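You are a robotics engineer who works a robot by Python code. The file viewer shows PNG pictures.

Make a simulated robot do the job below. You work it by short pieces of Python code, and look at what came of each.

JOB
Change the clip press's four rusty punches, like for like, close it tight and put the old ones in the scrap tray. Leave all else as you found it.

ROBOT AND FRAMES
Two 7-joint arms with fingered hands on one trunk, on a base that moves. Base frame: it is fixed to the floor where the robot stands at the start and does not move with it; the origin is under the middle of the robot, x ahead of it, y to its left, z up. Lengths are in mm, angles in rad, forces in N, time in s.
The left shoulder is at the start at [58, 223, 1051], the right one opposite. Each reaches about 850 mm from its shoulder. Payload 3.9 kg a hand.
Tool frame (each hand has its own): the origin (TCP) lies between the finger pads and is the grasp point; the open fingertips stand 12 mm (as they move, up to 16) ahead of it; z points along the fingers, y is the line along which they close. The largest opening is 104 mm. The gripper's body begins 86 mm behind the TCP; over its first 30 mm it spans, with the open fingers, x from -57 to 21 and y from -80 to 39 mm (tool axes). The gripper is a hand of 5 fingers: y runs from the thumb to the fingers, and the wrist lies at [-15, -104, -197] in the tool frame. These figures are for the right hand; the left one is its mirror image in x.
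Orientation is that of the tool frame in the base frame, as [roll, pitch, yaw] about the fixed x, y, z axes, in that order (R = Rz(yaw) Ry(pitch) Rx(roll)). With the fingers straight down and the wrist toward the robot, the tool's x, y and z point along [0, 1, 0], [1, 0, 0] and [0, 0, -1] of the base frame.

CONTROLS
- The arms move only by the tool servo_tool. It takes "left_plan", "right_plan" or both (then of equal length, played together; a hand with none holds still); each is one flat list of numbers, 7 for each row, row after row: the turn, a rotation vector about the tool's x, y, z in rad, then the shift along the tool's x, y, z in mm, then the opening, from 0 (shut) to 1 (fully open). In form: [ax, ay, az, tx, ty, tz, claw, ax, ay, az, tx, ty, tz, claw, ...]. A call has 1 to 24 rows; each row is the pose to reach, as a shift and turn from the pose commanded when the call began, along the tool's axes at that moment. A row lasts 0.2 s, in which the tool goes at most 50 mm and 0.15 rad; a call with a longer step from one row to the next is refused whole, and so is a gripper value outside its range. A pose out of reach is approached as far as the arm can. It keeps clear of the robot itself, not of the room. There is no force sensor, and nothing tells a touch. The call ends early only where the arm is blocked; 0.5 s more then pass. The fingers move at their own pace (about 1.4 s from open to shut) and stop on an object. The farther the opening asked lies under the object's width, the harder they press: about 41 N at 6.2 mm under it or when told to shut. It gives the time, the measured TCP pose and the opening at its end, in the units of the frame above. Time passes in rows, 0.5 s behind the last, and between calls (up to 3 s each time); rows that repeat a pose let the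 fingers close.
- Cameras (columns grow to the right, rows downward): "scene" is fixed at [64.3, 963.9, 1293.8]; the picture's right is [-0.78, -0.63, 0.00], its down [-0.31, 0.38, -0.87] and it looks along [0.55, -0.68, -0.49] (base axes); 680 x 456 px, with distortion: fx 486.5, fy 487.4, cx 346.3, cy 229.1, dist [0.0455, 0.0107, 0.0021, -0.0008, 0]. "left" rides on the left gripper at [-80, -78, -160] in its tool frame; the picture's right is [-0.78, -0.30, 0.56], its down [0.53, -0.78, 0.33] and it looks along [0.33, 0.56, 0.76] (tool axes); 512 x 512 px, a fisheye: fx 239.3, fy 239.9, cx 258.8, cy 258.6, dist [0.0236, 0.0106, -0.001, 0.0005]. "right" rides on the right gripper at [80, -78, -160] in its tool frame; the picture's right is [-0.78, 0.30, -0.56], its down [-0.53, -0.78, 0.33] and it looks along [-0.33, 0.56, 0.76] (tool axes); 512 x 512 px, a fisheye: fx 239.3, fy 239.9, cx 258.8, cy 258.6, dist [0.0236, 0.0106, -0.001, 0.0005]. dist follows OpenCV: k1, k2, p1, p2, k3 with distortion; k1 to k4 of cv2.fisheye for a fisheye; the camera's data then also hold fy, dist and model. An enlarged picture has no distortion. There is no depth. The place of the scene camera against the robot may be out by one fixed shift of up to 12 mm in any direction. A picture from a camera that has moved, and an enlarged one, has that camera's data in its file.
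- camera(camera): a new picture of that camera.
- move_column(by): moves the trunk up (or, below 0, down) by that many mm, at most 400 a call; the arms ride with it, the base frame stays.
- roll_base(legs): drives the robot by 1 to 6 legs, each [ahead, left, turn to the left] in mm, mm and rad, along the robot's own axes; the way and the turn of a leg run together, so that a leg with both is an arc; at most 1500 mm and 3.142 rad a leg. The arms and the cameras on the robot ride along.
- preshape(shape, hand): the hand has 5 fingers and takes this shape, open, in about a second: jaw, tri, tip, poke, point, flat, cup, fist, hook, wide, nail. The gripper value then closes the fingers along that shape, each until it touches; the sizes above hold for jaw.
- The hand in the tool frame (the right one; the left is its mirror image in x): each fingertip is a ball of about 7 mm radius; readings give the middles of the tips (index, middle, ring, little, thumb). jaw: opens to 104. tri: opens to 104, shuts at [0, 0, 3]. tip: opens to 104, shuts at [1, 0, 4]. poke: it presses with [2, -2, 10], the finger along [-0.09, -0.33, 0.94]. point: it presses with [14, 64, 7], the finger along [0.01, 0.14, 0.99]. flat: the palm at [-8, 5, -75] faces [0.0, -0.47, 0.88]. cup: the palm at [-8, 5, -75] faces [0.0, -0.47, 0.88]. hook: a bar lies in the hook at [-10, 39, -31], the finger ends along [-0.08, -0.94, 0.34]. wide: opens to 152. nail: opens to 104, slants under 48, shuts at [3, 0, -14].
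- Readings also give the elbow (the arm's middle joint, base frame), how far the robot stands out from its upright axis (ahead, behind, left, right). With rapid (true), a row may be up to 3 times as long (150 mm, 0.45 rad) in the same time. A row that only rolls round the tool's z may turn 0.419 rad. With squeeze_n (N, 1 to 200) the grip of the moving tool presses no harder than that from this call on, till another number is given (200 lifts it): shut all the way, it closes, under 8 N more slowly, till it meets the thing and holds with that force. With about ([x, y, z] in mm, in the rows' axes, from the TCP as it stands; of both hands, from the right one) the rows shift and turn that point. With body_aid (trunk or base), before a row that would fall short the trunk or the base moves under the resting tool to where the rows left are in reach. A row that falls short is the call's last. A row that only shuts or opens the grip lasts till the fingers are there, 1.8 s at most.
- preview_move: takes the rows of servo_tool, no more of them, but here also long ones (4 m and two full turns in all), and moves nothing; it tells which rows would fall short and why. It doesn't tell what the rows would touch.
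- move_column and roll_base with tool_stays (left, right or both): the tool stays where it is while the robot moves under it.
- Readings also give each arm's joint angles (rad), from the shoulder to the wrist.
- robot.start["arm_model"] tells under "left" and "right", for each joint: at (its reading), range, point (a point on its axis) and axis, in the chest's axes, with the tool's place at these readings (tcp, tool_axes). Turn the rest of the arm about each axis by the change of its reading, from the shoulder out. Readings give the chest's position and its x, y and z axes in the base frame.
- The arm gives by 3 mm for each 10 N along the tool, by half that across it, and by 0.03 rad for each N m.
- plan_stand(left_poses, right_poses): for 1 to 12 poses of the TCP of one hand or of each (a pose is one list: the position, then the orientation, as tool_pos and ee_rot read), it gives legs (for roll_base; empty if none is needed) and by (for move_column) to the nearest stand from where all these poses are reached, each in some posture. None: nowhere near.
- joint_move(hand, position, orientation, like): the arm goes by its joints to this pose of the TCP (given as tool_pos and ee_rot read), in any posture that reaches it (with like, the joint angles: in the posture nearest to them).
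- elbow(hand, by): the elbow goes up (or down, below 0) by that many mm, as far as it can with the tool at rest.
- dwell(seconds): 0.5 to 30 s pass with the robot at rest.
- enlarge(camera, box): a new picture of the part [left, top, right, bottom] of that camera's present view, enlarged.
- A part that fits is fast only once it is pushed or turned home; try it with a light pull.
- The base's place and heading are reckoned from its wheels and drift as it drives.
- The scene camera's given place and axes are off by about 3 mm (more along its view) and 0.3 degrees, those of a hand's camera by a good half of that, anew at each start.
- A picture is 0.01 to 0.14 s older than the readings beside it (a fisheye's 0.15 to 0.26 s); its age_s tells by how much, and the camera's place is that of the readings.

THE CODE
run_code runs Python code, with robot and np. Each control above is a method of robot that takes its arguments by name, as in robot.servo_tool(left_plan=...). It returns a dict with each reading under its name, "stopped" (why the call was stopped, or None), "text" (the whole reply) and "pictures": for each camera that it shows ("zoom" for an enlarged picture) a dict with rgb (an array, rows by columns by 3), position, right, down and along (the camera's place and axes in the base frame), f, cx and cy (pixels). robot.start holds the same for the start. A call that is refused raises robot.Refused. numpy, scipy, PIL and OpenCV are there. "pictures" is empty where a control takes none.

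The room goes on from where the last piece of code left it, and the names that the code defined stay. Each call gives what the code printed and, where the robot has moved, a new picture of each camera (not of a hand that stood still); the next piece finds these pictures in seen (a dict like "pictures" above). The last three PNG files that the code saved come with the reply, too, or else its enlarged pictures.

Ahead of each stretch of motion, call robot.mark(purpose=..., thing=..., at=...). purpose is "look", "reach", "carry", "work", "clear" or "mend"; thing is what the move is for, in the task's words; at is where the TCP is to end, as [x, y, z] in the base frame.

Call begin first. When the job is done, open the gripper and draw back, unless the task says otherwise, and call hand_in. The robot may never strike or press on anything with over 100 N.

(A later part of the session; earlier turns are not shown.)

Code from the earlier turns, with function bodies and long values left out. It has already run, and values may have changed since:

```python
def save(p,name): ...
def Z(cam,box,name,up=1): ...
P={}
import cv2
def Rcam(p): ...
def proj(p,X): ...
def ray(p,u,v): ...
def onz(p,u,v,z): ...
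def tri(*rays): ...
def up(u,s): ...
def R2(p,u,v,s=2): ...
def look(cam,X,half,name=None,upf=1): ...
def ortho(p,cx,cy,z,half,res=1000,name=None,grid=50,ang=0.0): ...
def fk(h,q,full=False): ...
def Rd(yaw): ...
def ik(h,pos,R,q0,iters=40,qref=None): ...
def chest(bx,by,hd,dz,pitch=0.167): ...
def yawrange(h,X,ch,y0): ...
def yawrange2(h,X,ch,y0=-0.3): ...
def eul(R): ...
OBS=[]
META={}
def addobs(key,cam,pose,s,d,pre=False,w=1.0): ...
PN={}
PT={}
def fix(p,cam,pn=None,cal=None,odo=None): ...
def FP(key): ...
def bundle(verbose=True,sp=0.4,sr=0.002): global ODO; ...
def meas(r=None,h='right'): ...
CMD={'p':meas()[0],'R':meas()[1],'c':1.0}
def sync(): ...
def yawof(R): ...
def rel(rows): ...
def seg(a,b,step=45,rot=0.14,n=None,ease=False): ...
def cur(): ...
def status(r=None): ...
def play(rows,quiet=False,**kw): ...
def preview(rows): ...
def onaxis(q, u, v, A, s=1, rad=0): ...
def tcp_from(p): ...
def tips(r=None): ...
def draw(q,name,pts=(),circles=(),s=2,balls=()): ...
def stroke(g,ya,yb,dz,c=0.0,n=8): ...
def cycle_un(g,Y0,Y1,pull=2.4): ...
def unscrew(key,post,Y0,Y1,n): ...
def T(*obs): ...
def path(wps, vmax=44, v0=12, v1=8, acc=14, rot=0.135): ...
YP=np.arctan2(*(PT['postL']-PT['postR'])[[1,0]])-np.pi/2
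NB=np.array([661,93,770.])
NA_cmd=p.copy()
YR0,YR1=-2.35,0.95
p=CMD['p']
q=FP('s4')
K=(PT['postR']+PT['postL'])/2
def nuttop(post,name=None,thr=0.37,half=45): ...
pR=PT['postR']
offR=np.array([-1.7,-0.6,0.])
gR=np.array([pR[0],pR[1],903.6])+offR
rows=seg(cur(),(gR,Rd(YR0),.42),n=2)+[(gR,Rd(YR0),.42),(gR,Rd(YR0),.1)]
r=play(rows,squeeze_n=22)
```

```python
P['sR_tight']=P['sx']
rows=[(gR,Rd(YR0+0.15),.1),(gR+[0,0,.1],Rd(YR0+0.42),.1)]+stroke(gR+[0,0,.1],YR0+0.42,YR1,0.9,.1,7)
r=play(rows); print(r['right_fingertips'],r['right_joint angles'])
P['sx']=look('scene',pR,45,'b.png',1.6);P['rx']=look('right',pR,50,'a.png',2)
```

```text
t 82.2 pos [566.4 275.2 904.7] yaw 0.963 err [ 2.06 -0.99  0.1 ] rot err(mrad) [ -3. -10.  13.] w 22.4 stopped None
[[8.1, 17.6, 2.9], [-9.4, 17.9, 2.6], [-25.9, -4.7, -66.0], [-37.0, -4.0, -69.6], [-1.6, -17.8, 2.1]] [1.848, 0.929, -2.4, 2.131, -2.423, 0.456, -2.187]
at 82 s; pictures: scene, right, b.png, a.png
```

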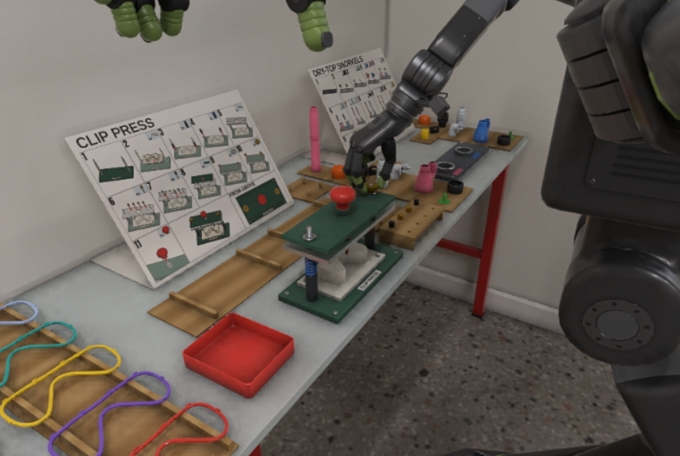

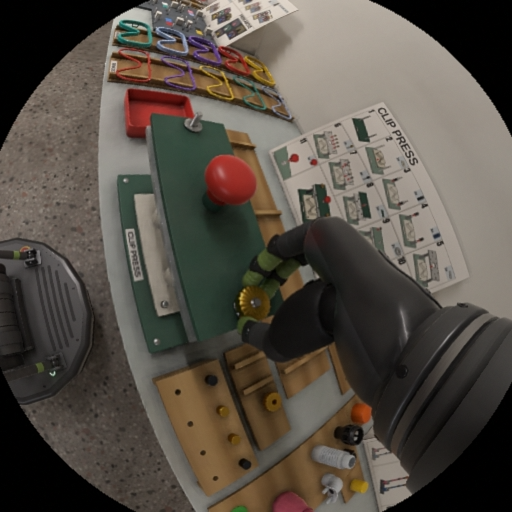

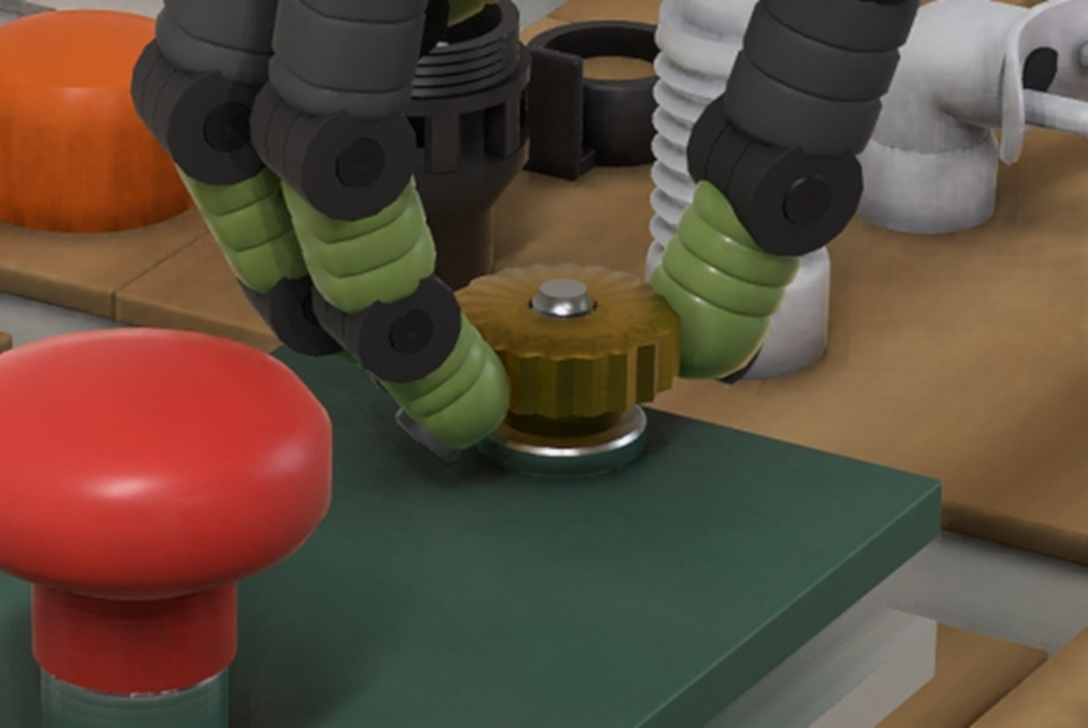

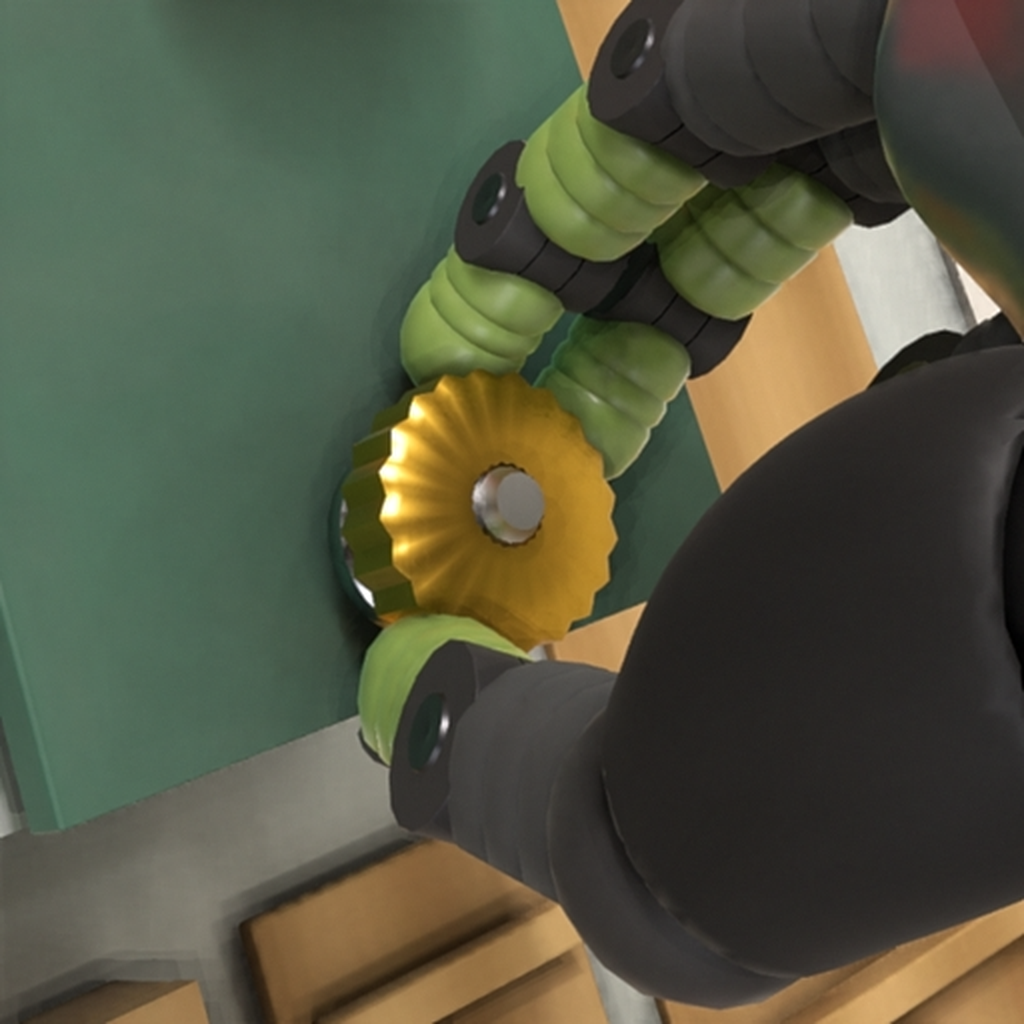

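```python
def cycle_un(g,Y0,Y1,pull=2.4,sq=14):
    pc=CMD['p'].copy(); n=int(np.ceil(abs(Y1-Y0)/0.415))
    rows=[(pc,Rd(Y1),0.40)]+stroke(pc,Y1,Y0,g[2]-pc[2],0.40,n)+[(g,Rd(Y0),0.12)]+stroke(g,Y0,Y1,pull,0.12,n)
    r=play(rows,squeeze_n=sq); t=np.array(r['right_fingertips'])[[0,1,4]]; print('   ',t.tolist())
    assert abs(t[2,1]+19)<3.5 and abs(t[0,1]-17.5)<3 and abs(t[1,1]-17.5)<3, 'grip odd'
    return r
for i in range(1,7):
    cycle_un(gR+[0,0,0.66*i+0.2],YR0,YR1,1.0 if i<5 else 2.6)
P['sx']=look('scene',pR,45,'b.png',1.6)
```

```text
t 88.1 pos [566.6 275.  904.6] yaw 0.956 err [ 2.26 -1.19 -0.86] rot err(mrad) [ -3. -16.   6.] w 23.9 stopped None
    [[7.3, 17.3, 4.3], [-8.2, 16.7, 2.7], [-2.4, -20.8, 1.9]]
t 94.1 pos [567.4 275.6 905.6] yaw 0.961 err [ 3.06 -0.59 -0.52] rot err(mrad) [ -0. -12.  11.] w 22.4 stopped None
    [[9.1, 17.8, 4.2], [-9.1, 15.7, 2.2], [-1.2, -19.5, 1.4]]
t 100.0 pos [566.7 275.5 905.9] yaw 0.963 err [ 2.36 -0.69 -0.88] rot err(mrad) [ -1. -13.  13.] w 20.5 stopped None
    [[9.1, 17.8, 4.2], [-8.7, 15.6, 4.6], [-1.3, -20.3, 3.2]]
t 106.2 pos [568.3 273.7 906.6] yaw 0.956 err [ 3.96 -2.49 -0.84] rot err(mrad) [ -6. -12.   6.] w 22.9 stopped None
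    [[8.7, 18.1, 3.0], [-9.0, 15.7, 2.9], [-0.8, -18.9, 3.3]]
t 112.3 pos [565.3 275.  908.5] yaw 0.961 err [ 0.96 -1.19 -1.2 ] rot err(mrad) [ -4. -13.  11.] w 20.3 stopped None
    [[9.7, 17.2, 3.9], [-8.9, 16.2, 4.2], [-0.6, -20.5, 3.2]]
t 118.4 pos [566.2 275.8 909.3] yaw 0.963 err [ 1.86 -0.39 -1.06] rot err(mrad) [  3. -12.  13.] w 19.4 stopped None
    [[9.0, 17.0, 4.3], [-9.4, 16.8, 3.9], [-0.4, -19.0, 2.9]]
at 118 s; pictures: scene, right, b.png
```

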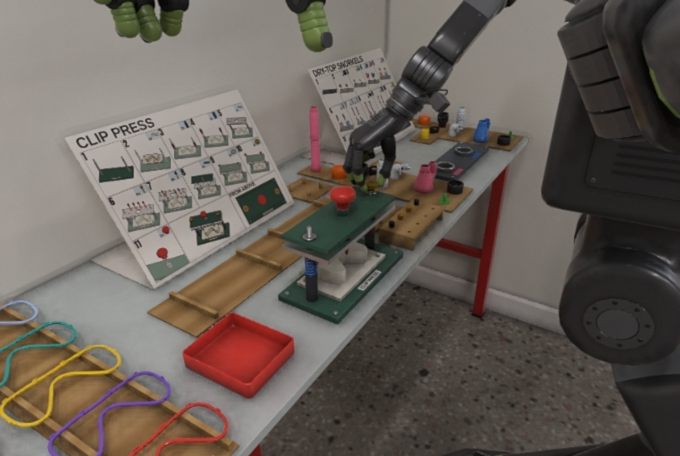

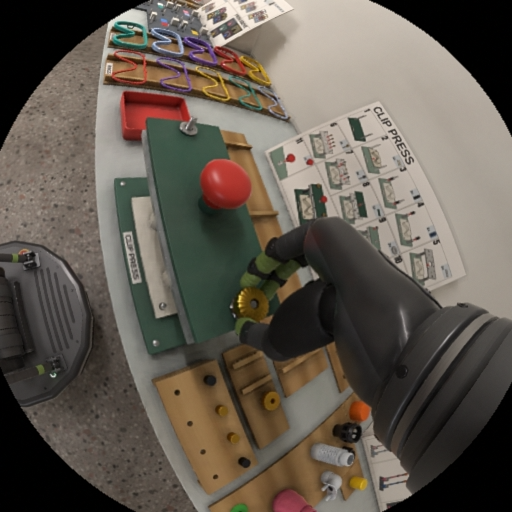

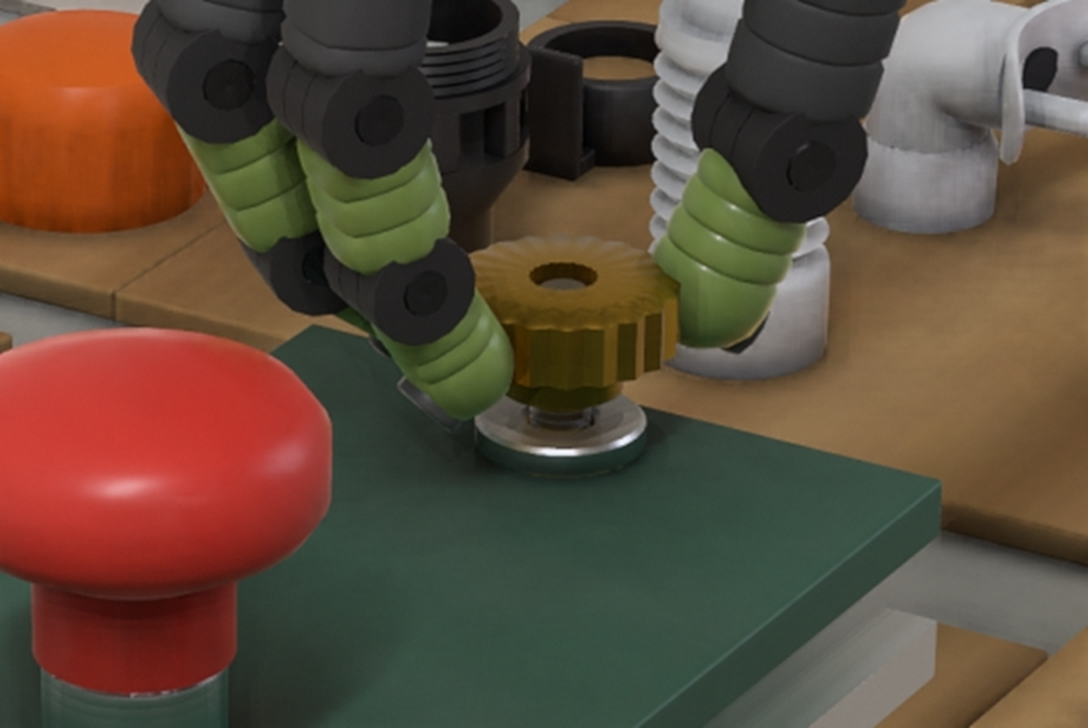

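```python
cycle_un(gR+[0,0,0.66*7+0.2],YR0,YR1,3.2)
P['sx']=look('scene',pR,45,'b.png',1.6)
```

```text
t 124.3 pos [567.7 275.4 910.6] yaw 0.958 err [ 3.36 -0.79 -1.02] rot err(mrad) [-4. -7.  8.] w 21.6 stopped None
    [[9.1, 16.9, 4.0], [-10.4, 15.7, 4.9], [-0.7, -20.5, 2.3]]
at 124 s; pictures: scene, b.png
```

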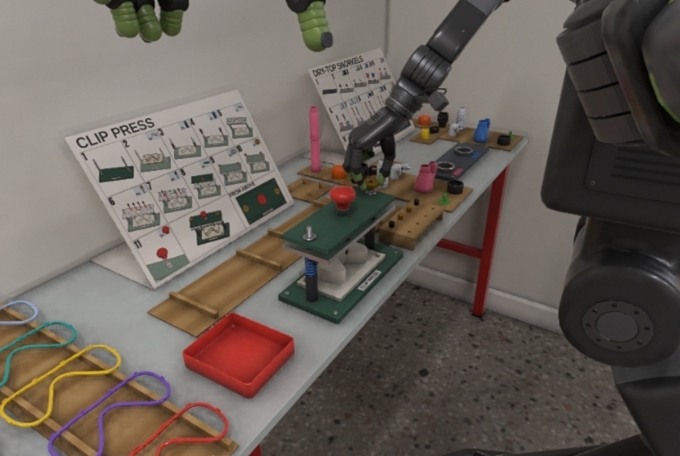

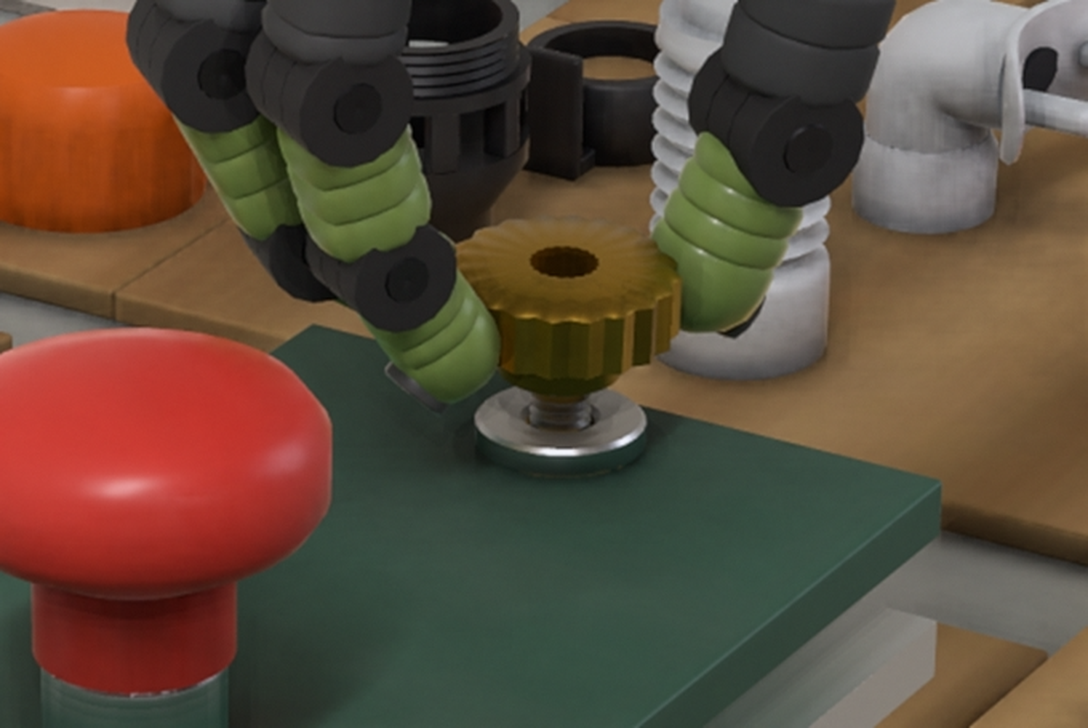

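```python
robot.mark(purpose='carry',thing='right thumb nut',at=[661,93,768])
p=CMD['p'].copy()
NB_cmd=NA_cmd+[5,-42,0]
rows=[(p+[0,0,d],Rd(YR1),.12) for d in (4,10)]
r=play(rows,quiet=False)
assert abs(meas()[0][2]-CMD['p'][2])<3.5
rows=path([(p+[0,0,28],YR1-0.05,.12),([600,215,935],0.7,.12),([652,115,865],0.25,.12),(NB_cmd+[0,0,40],YP,.12),(NB_cmd,YP,.12)],v0=14,v1=5)
r=play(rows); print(r['right_fingertips'])
P['rx']=look('right',NB,50,'a.png',2)
```

```text
t 125.2 pos [564.2 277.5 920.1] yaw 0.955 err [-0.14  1.31 -1.52] rot err(mrad) [-1. -4.  5.] w 21.5 stopped None
t 127.7 pos [659.8  95.6 768.7] yaw 0.133 err [ 0.3  2.6 -1.8] rot err(mrad) [ 0. -3.  6.] w 21.6 stopped None
[[8.9, 17.8, 4.0], [-9.0, 15.8, 4.5], [-25.3, -5.2, -67.0], [-37.3, -5.5, -69.9], [0.8, -19.2, 2.1]]
at 128 s; pictures: scene, right, a.png
```

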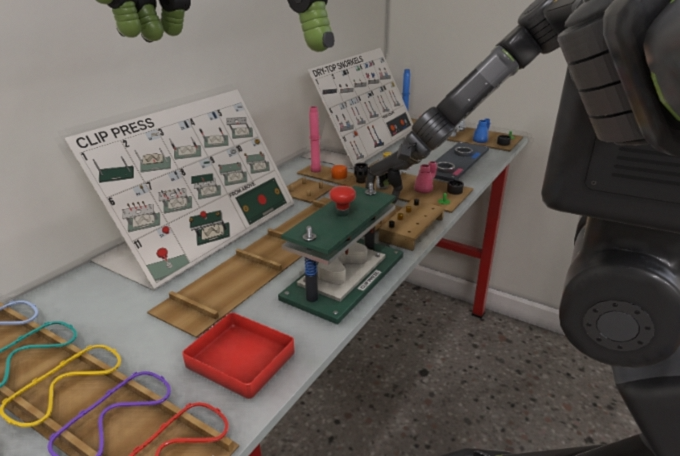

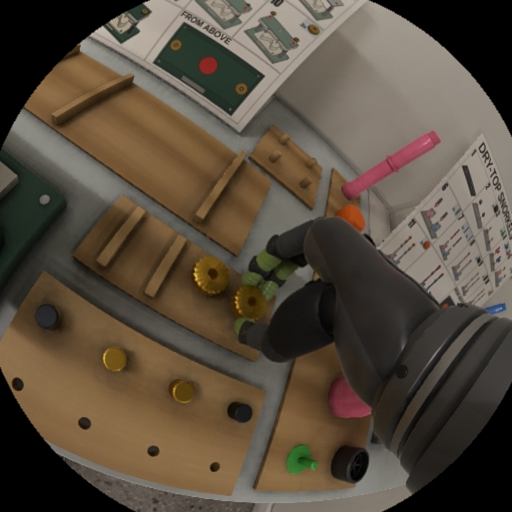

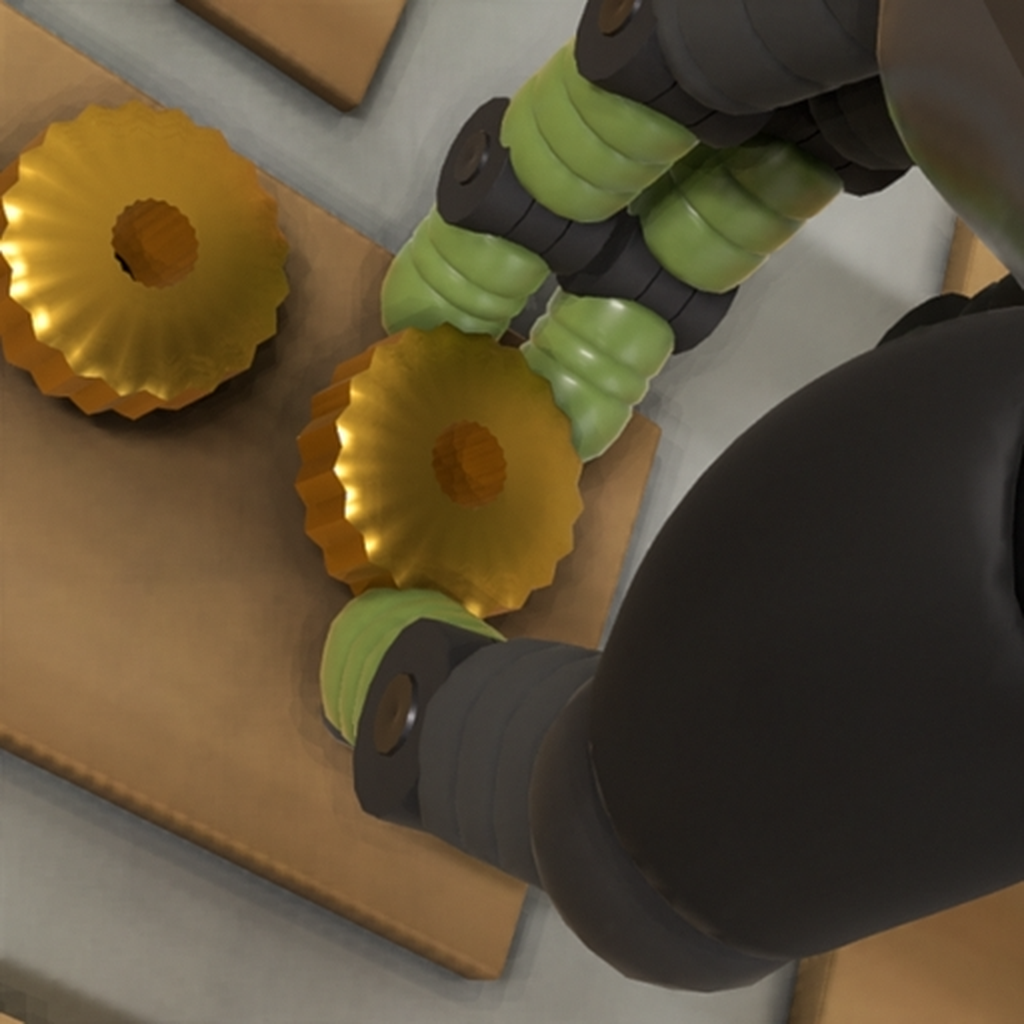

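```python
META['r16']=('right','rj',False); q=FP('r16')
rl=[onz(q,up(u,2),up(v,2),767) for u,v in [(167,337),(456,268),(273,676),(546,500)]]; print(np.array(rl),np.mean(rl,0))
K=(PT['postR']+PT['postL'])/2
robot.mark(purpose='clear',thing='right thumb nut',at=[661,93,805])
p=CMD['p'].copy(); play([(p,Rd(YP),.40)],quiet=True)
P['rNB']=look('right',NB+[0,20,0],60)
robot.mark(purpose='reach',thing='top plate knob',at=[K[0],K[1],926])
rows=path([(p+[0,0,35],YP,.40),([645,140,920],YP,.55),([595,280,985],YP,.62),([K[0],K[1]-8,980],YP,.62),([K[0]-1,K[1],958],YP,.62)],v0=14,v1=10)
r=play(rows); print(r['right_fingertips'])
P['r17']=look('right',[K[0],K[1]+40,890],110,'a.png',2); P['sx']=look('scene',K,120,'b.png',1.6)
```

```text
[[804.01 187.68 767.  ]
 [693.   174.96 767.  ]
 [782.58 355.15 767.  ]
 [672.18 341.34 767.  ]] [737.94 264.78 767.  ]
t 133.8 pos [552.  378.6 959. ] yaw 0.134 err [-0.18  0.73  1.  ] rot err(mrad) [-1. -6.  7.] w 63.3 stopped None
[[8.6, 38.9, 4.1], [-8.3, 39.6, 4.3], [-25.3, -7.0, -56.0], [-36.4, -7.7, -62.0], [-0.4, -40.5, 3.1]]
at 134 s; pictures: scene, right, a.png, b.png
```

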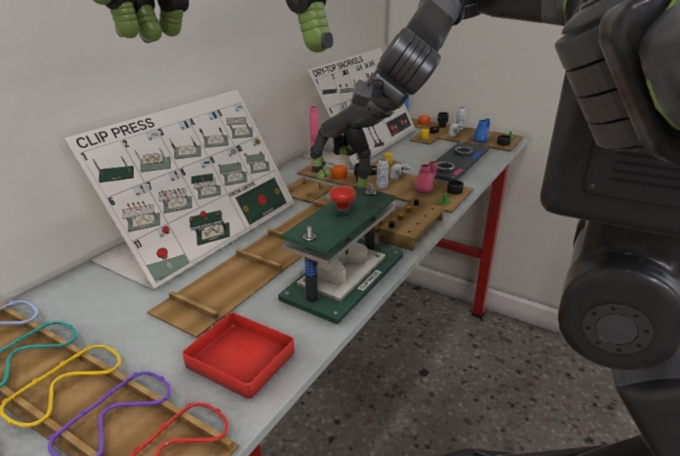

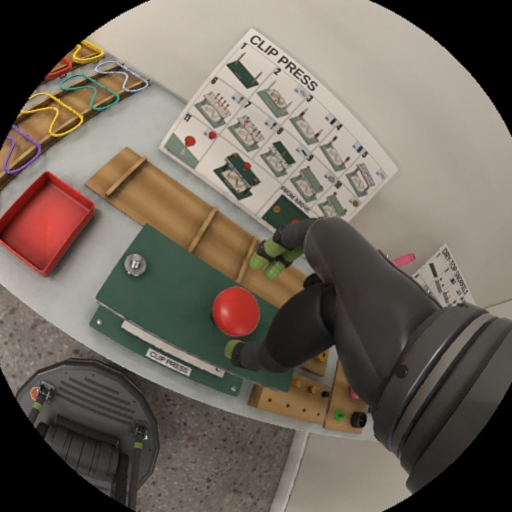

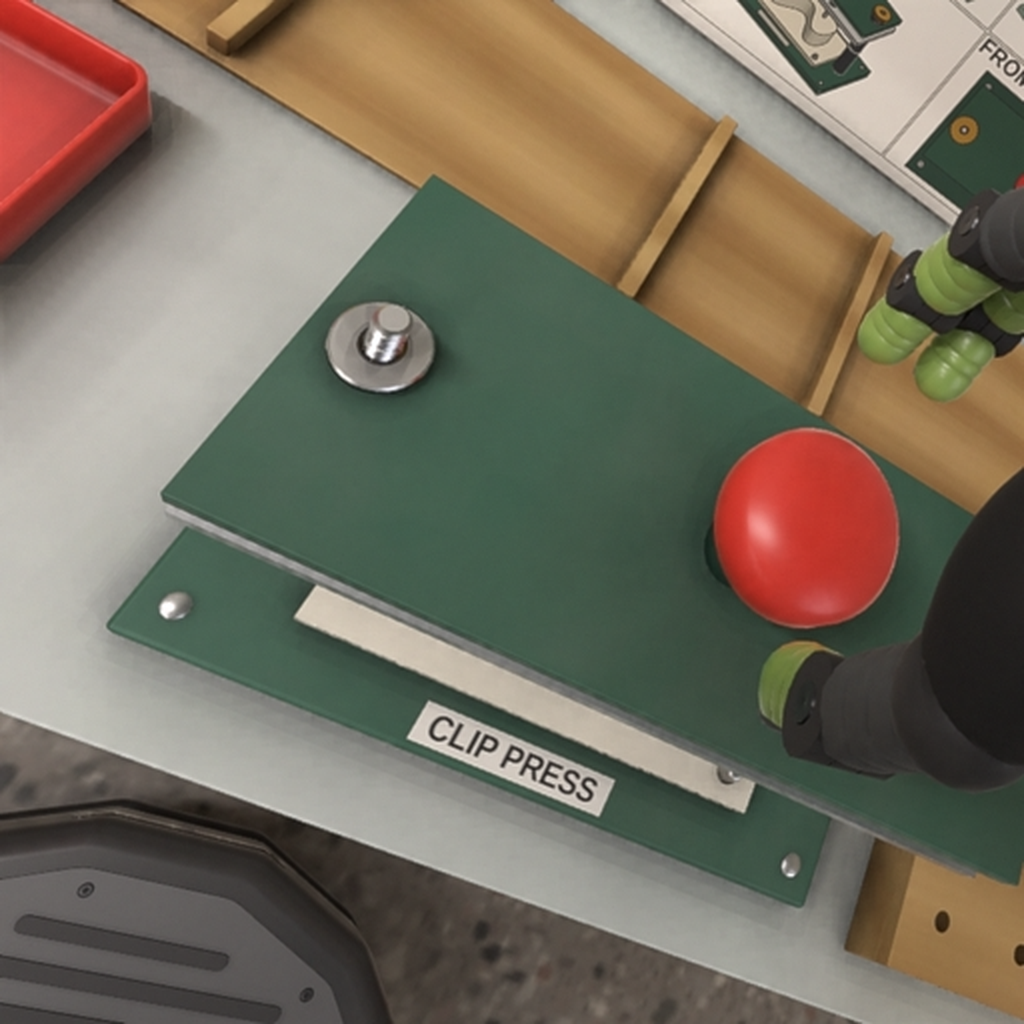

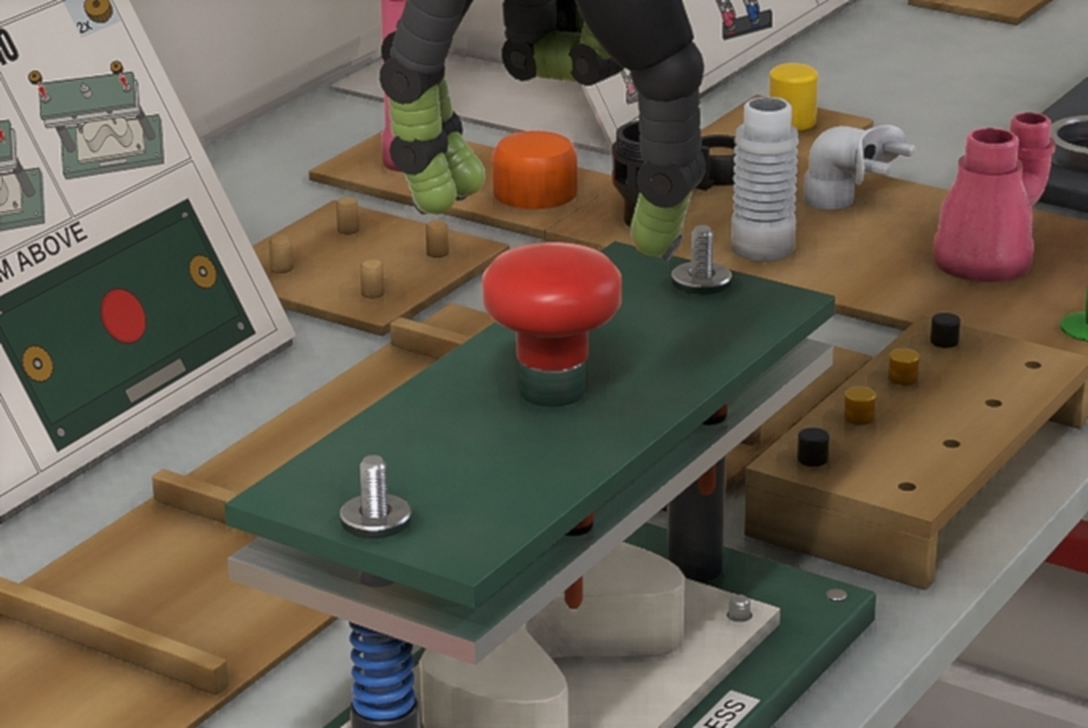

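```python
addobs('r17','right','rk',2,dict(postL=(394,319),screwFL=(175,605),screwFR=(790,865),hole0=(942,921)))
bundle(False,sp=0.8); print(PN['rk'])
q=FP('r17'); print('knob by hand cam',onz(q,up(806,2),up(528,2),927.5),K)
gK=np.array([K[0]-0.3,K[1]-0.5,926.0])
rows=seg(cur(),(gK,Rd(YP),.62),n=2)+[(gK,Rd(YP),.62),(gK,Rd(YP),.2)]
r=play(rows,squeeze_n=24); print(r['right_fingertips'])
P['sx']=look('scene',[K[0],K[1],920],60,'b.png',1.6); P['rx']=look('right',[K[0],K[1],920],60,'a.png',2)
```

```text
rms 0.9038520599061162 [('l1', 'topFR', array([-1.5, -2.6])), ('l_up1', 'topBR', array([1.6, 2. ])), ('l_up1', 'topFR', array([-2.2, -3.2])), ('s1', 'topFL', array([ 0.7, -4.1])), ('s1', 'topBL', array([-2.4, -0.8])), ('s2', 'topBR', array([-0.9, -1.9]))]
right [ 0.08 -0.95  0.51] [ 0.83  0.22 -1.14]
left [-0.92 -0.55  0.66] [3.37 0.48 1.69]
scene [  0.06   9.82 -11.54] [ 1.38  4.06 -1.37]
odo [-2.36 -2.32 -0.24] sd right [0.86 0.61 1.07] [1.26 1.2  1.5 ]
[-0.38  1.42 -0.42  0.   -0.    0.  ]
knob by hand cam [551.28 378.65 927.5 ] [553.18 377.87 908.62]
t 136.0 pos [553.7 378.  925.9] yaw 0.134 err [ 0.82  0.63 -0.1 ] rot err(mrad) [-2. -4.  7.] w 38.0 stopped None
[[8.7, 25.7, 3.5], [-9.0, 26.7, 3.6], [-24.3, -6.6, -61.2], [-35.6, -8.3, -67.1], [0.3, -28.7, 2.9]]
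at 136 s; pictures: scene, right, b.png, a.png
```

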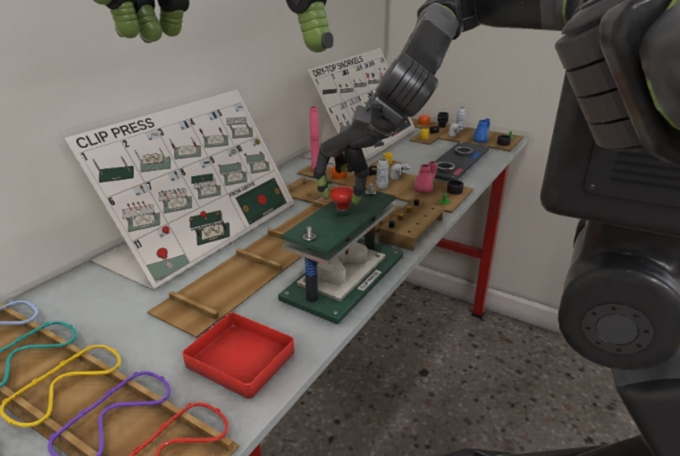

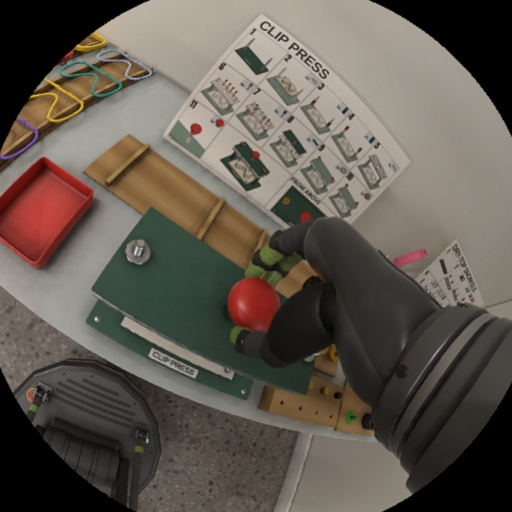

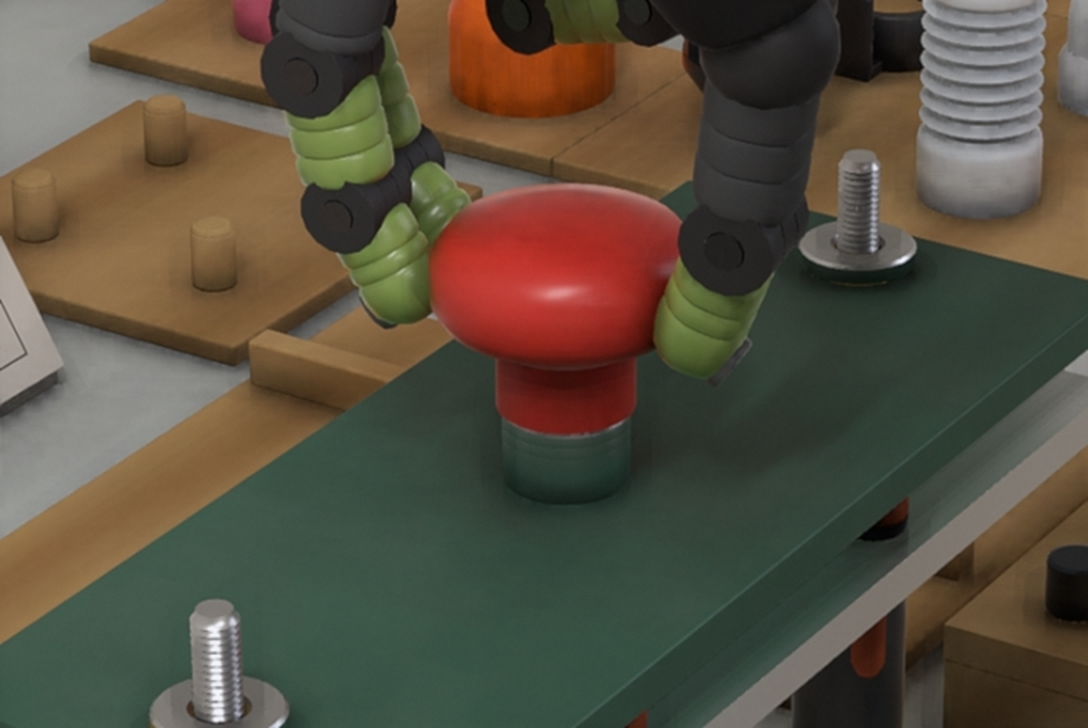

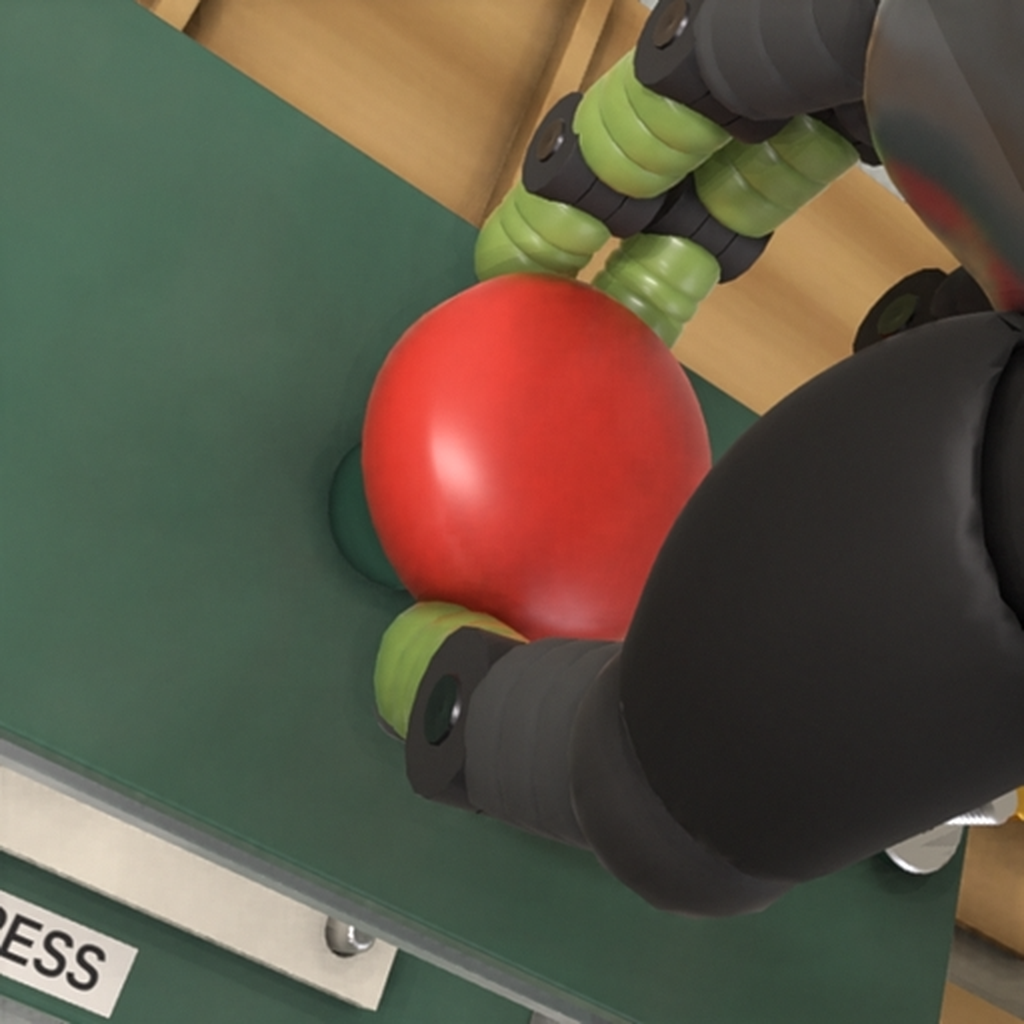

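```python
P['s_plate0']=look('scene',[K[0],K[1],895],95); P['r_plate0']=look('right',[K[0],K[1]+20,890],125)
robot.mark(purpose='carry',thing='top plate',at=[738,265,814])
r=play([(gK+[0,0,d],Rd(YP),.2) for d in (3,7,12)]); print(r['right_fingertips'])
P['sx']=look('scene',[K[0],K[1],895],95,'b.png',1.6); P['rx']=look('right',[K[0],K[1]+20,890],125,'a.png',2)
```

```text
t 137.1 pos [551.6 378.  937.3] yaw 0.132 err [-1.28  0.63 -0.7 ] rot err(mrad) [-0. -5.  5.] w 36.6 stopped None
[[8.7, 25.7, 3.5], [-9.0, 27.4, 4.2], [-25.0, -5.4, -66.0], [-36.9, -6.7, -70.3], [-0.4, -26.6, 3.1]]
at 137 s; pictures: scene, right, b.png, a.png
```

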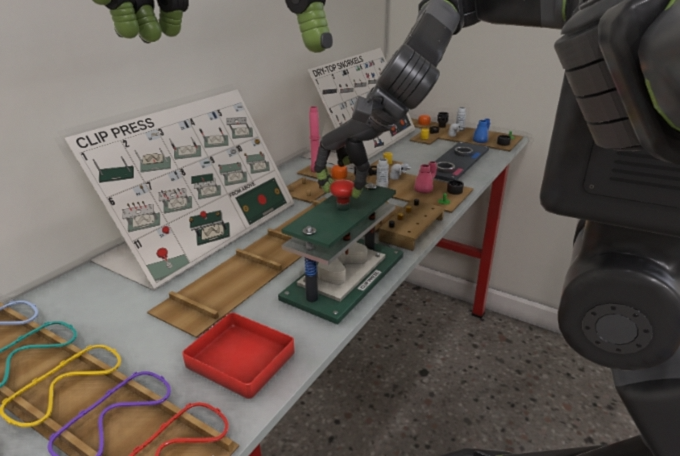

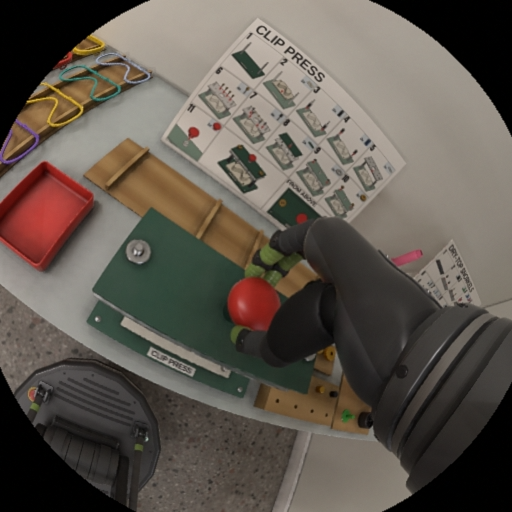

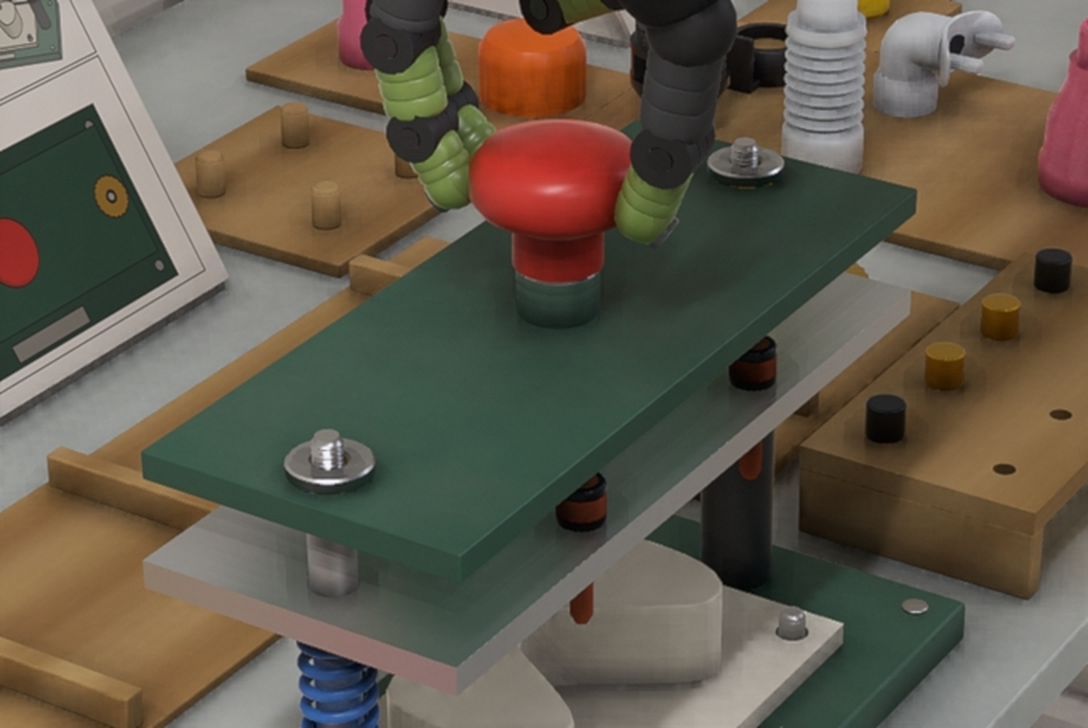

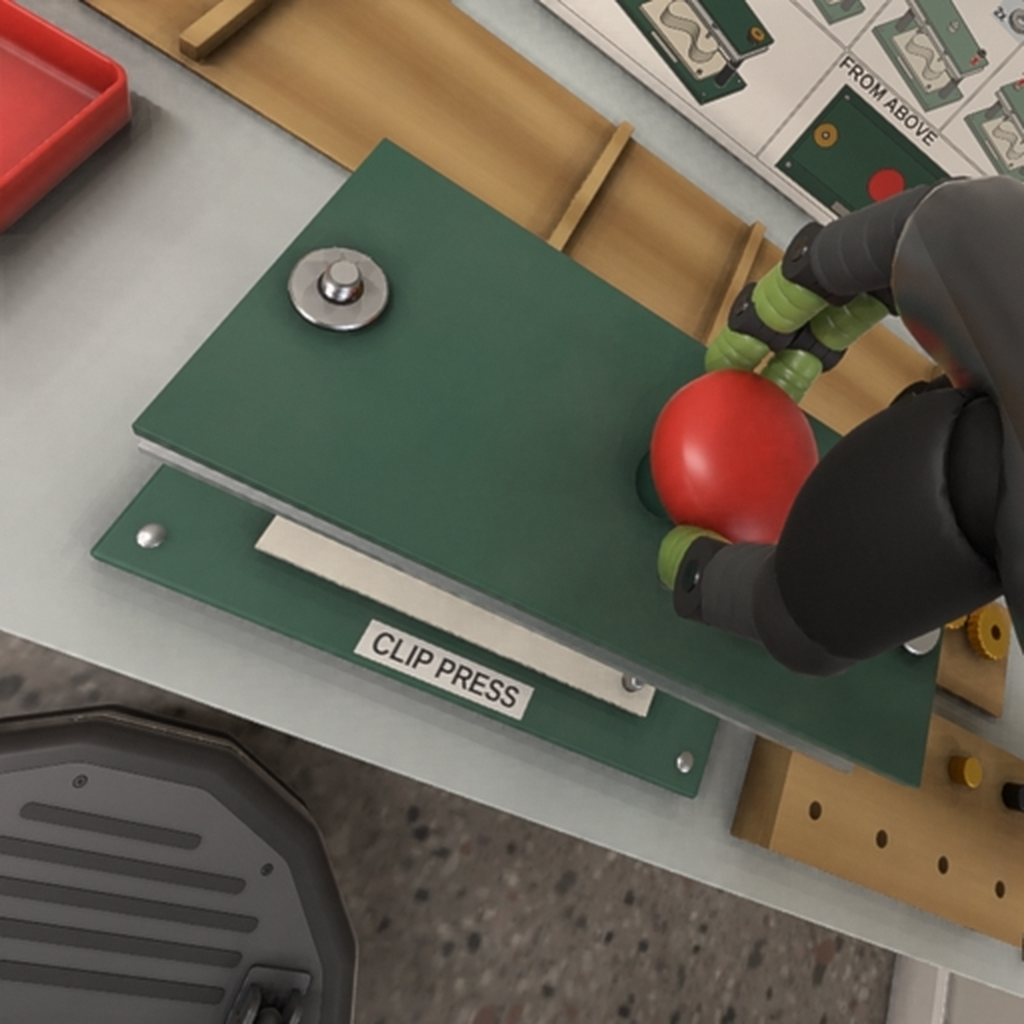

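```python
U=np.array([np.cos(YP),np.sin(YP),0]); V=np.array([-np.sin(YP),np.cos(YP),0])
gP=np.array([737,265,926-112.5])
rows=[(gK+[0,0,d],Rd(YP),.2) for d in (17,23,30,38)]
sv=cur(); CMD['p']=rows[-1][0]
rows+=path([(gK+[0,0,50]+U*12,YP,.2),(gK+[0,0,52]+U*90-V*45,YP,.2),(gK+[0,0,10]+U*158-V*115,YP,.2),(gP+[0,0,50],YP,.2),(gP+[0,0,12],YP,.2)],vmax=30,v0=9,v1=6,acc=7)
CMD['p']=sv[0]; print(len(rows),preview(rows[:24])[:100])
r=play(rows); print(r['right_fingertips'])
P['sx']=look('scene',gP-[0,0,35],130,'b.png',1.6); P['rx']=look('right',gP+[-10,20,-40],140,'a.png',2)
P['s5']=look('scene',[K[0],K[1],875],95,'c.png',1.6)
```

```text
19 every row is in reach
right fingertips at the last pose, as now bent (base frame): [[762.0, 279.0, 8
t 141.9 pos [737.4 267.5 824.4] yaw 0.132 err [ 0.4  2.5 -1.1] rot err(mrad) [-0. -5.  5.] w 36.2 stopped None
[[8.7, 25.7, 3.5], [-9.0, 27.4, 4.2], [-25.0, -5.4, -66.0], [-36.9, -6.7, -70.3], [-0.4, -26.6, 3.1]]
at 142 s; pictures: scene, right, b.png, a.png, c.png
```

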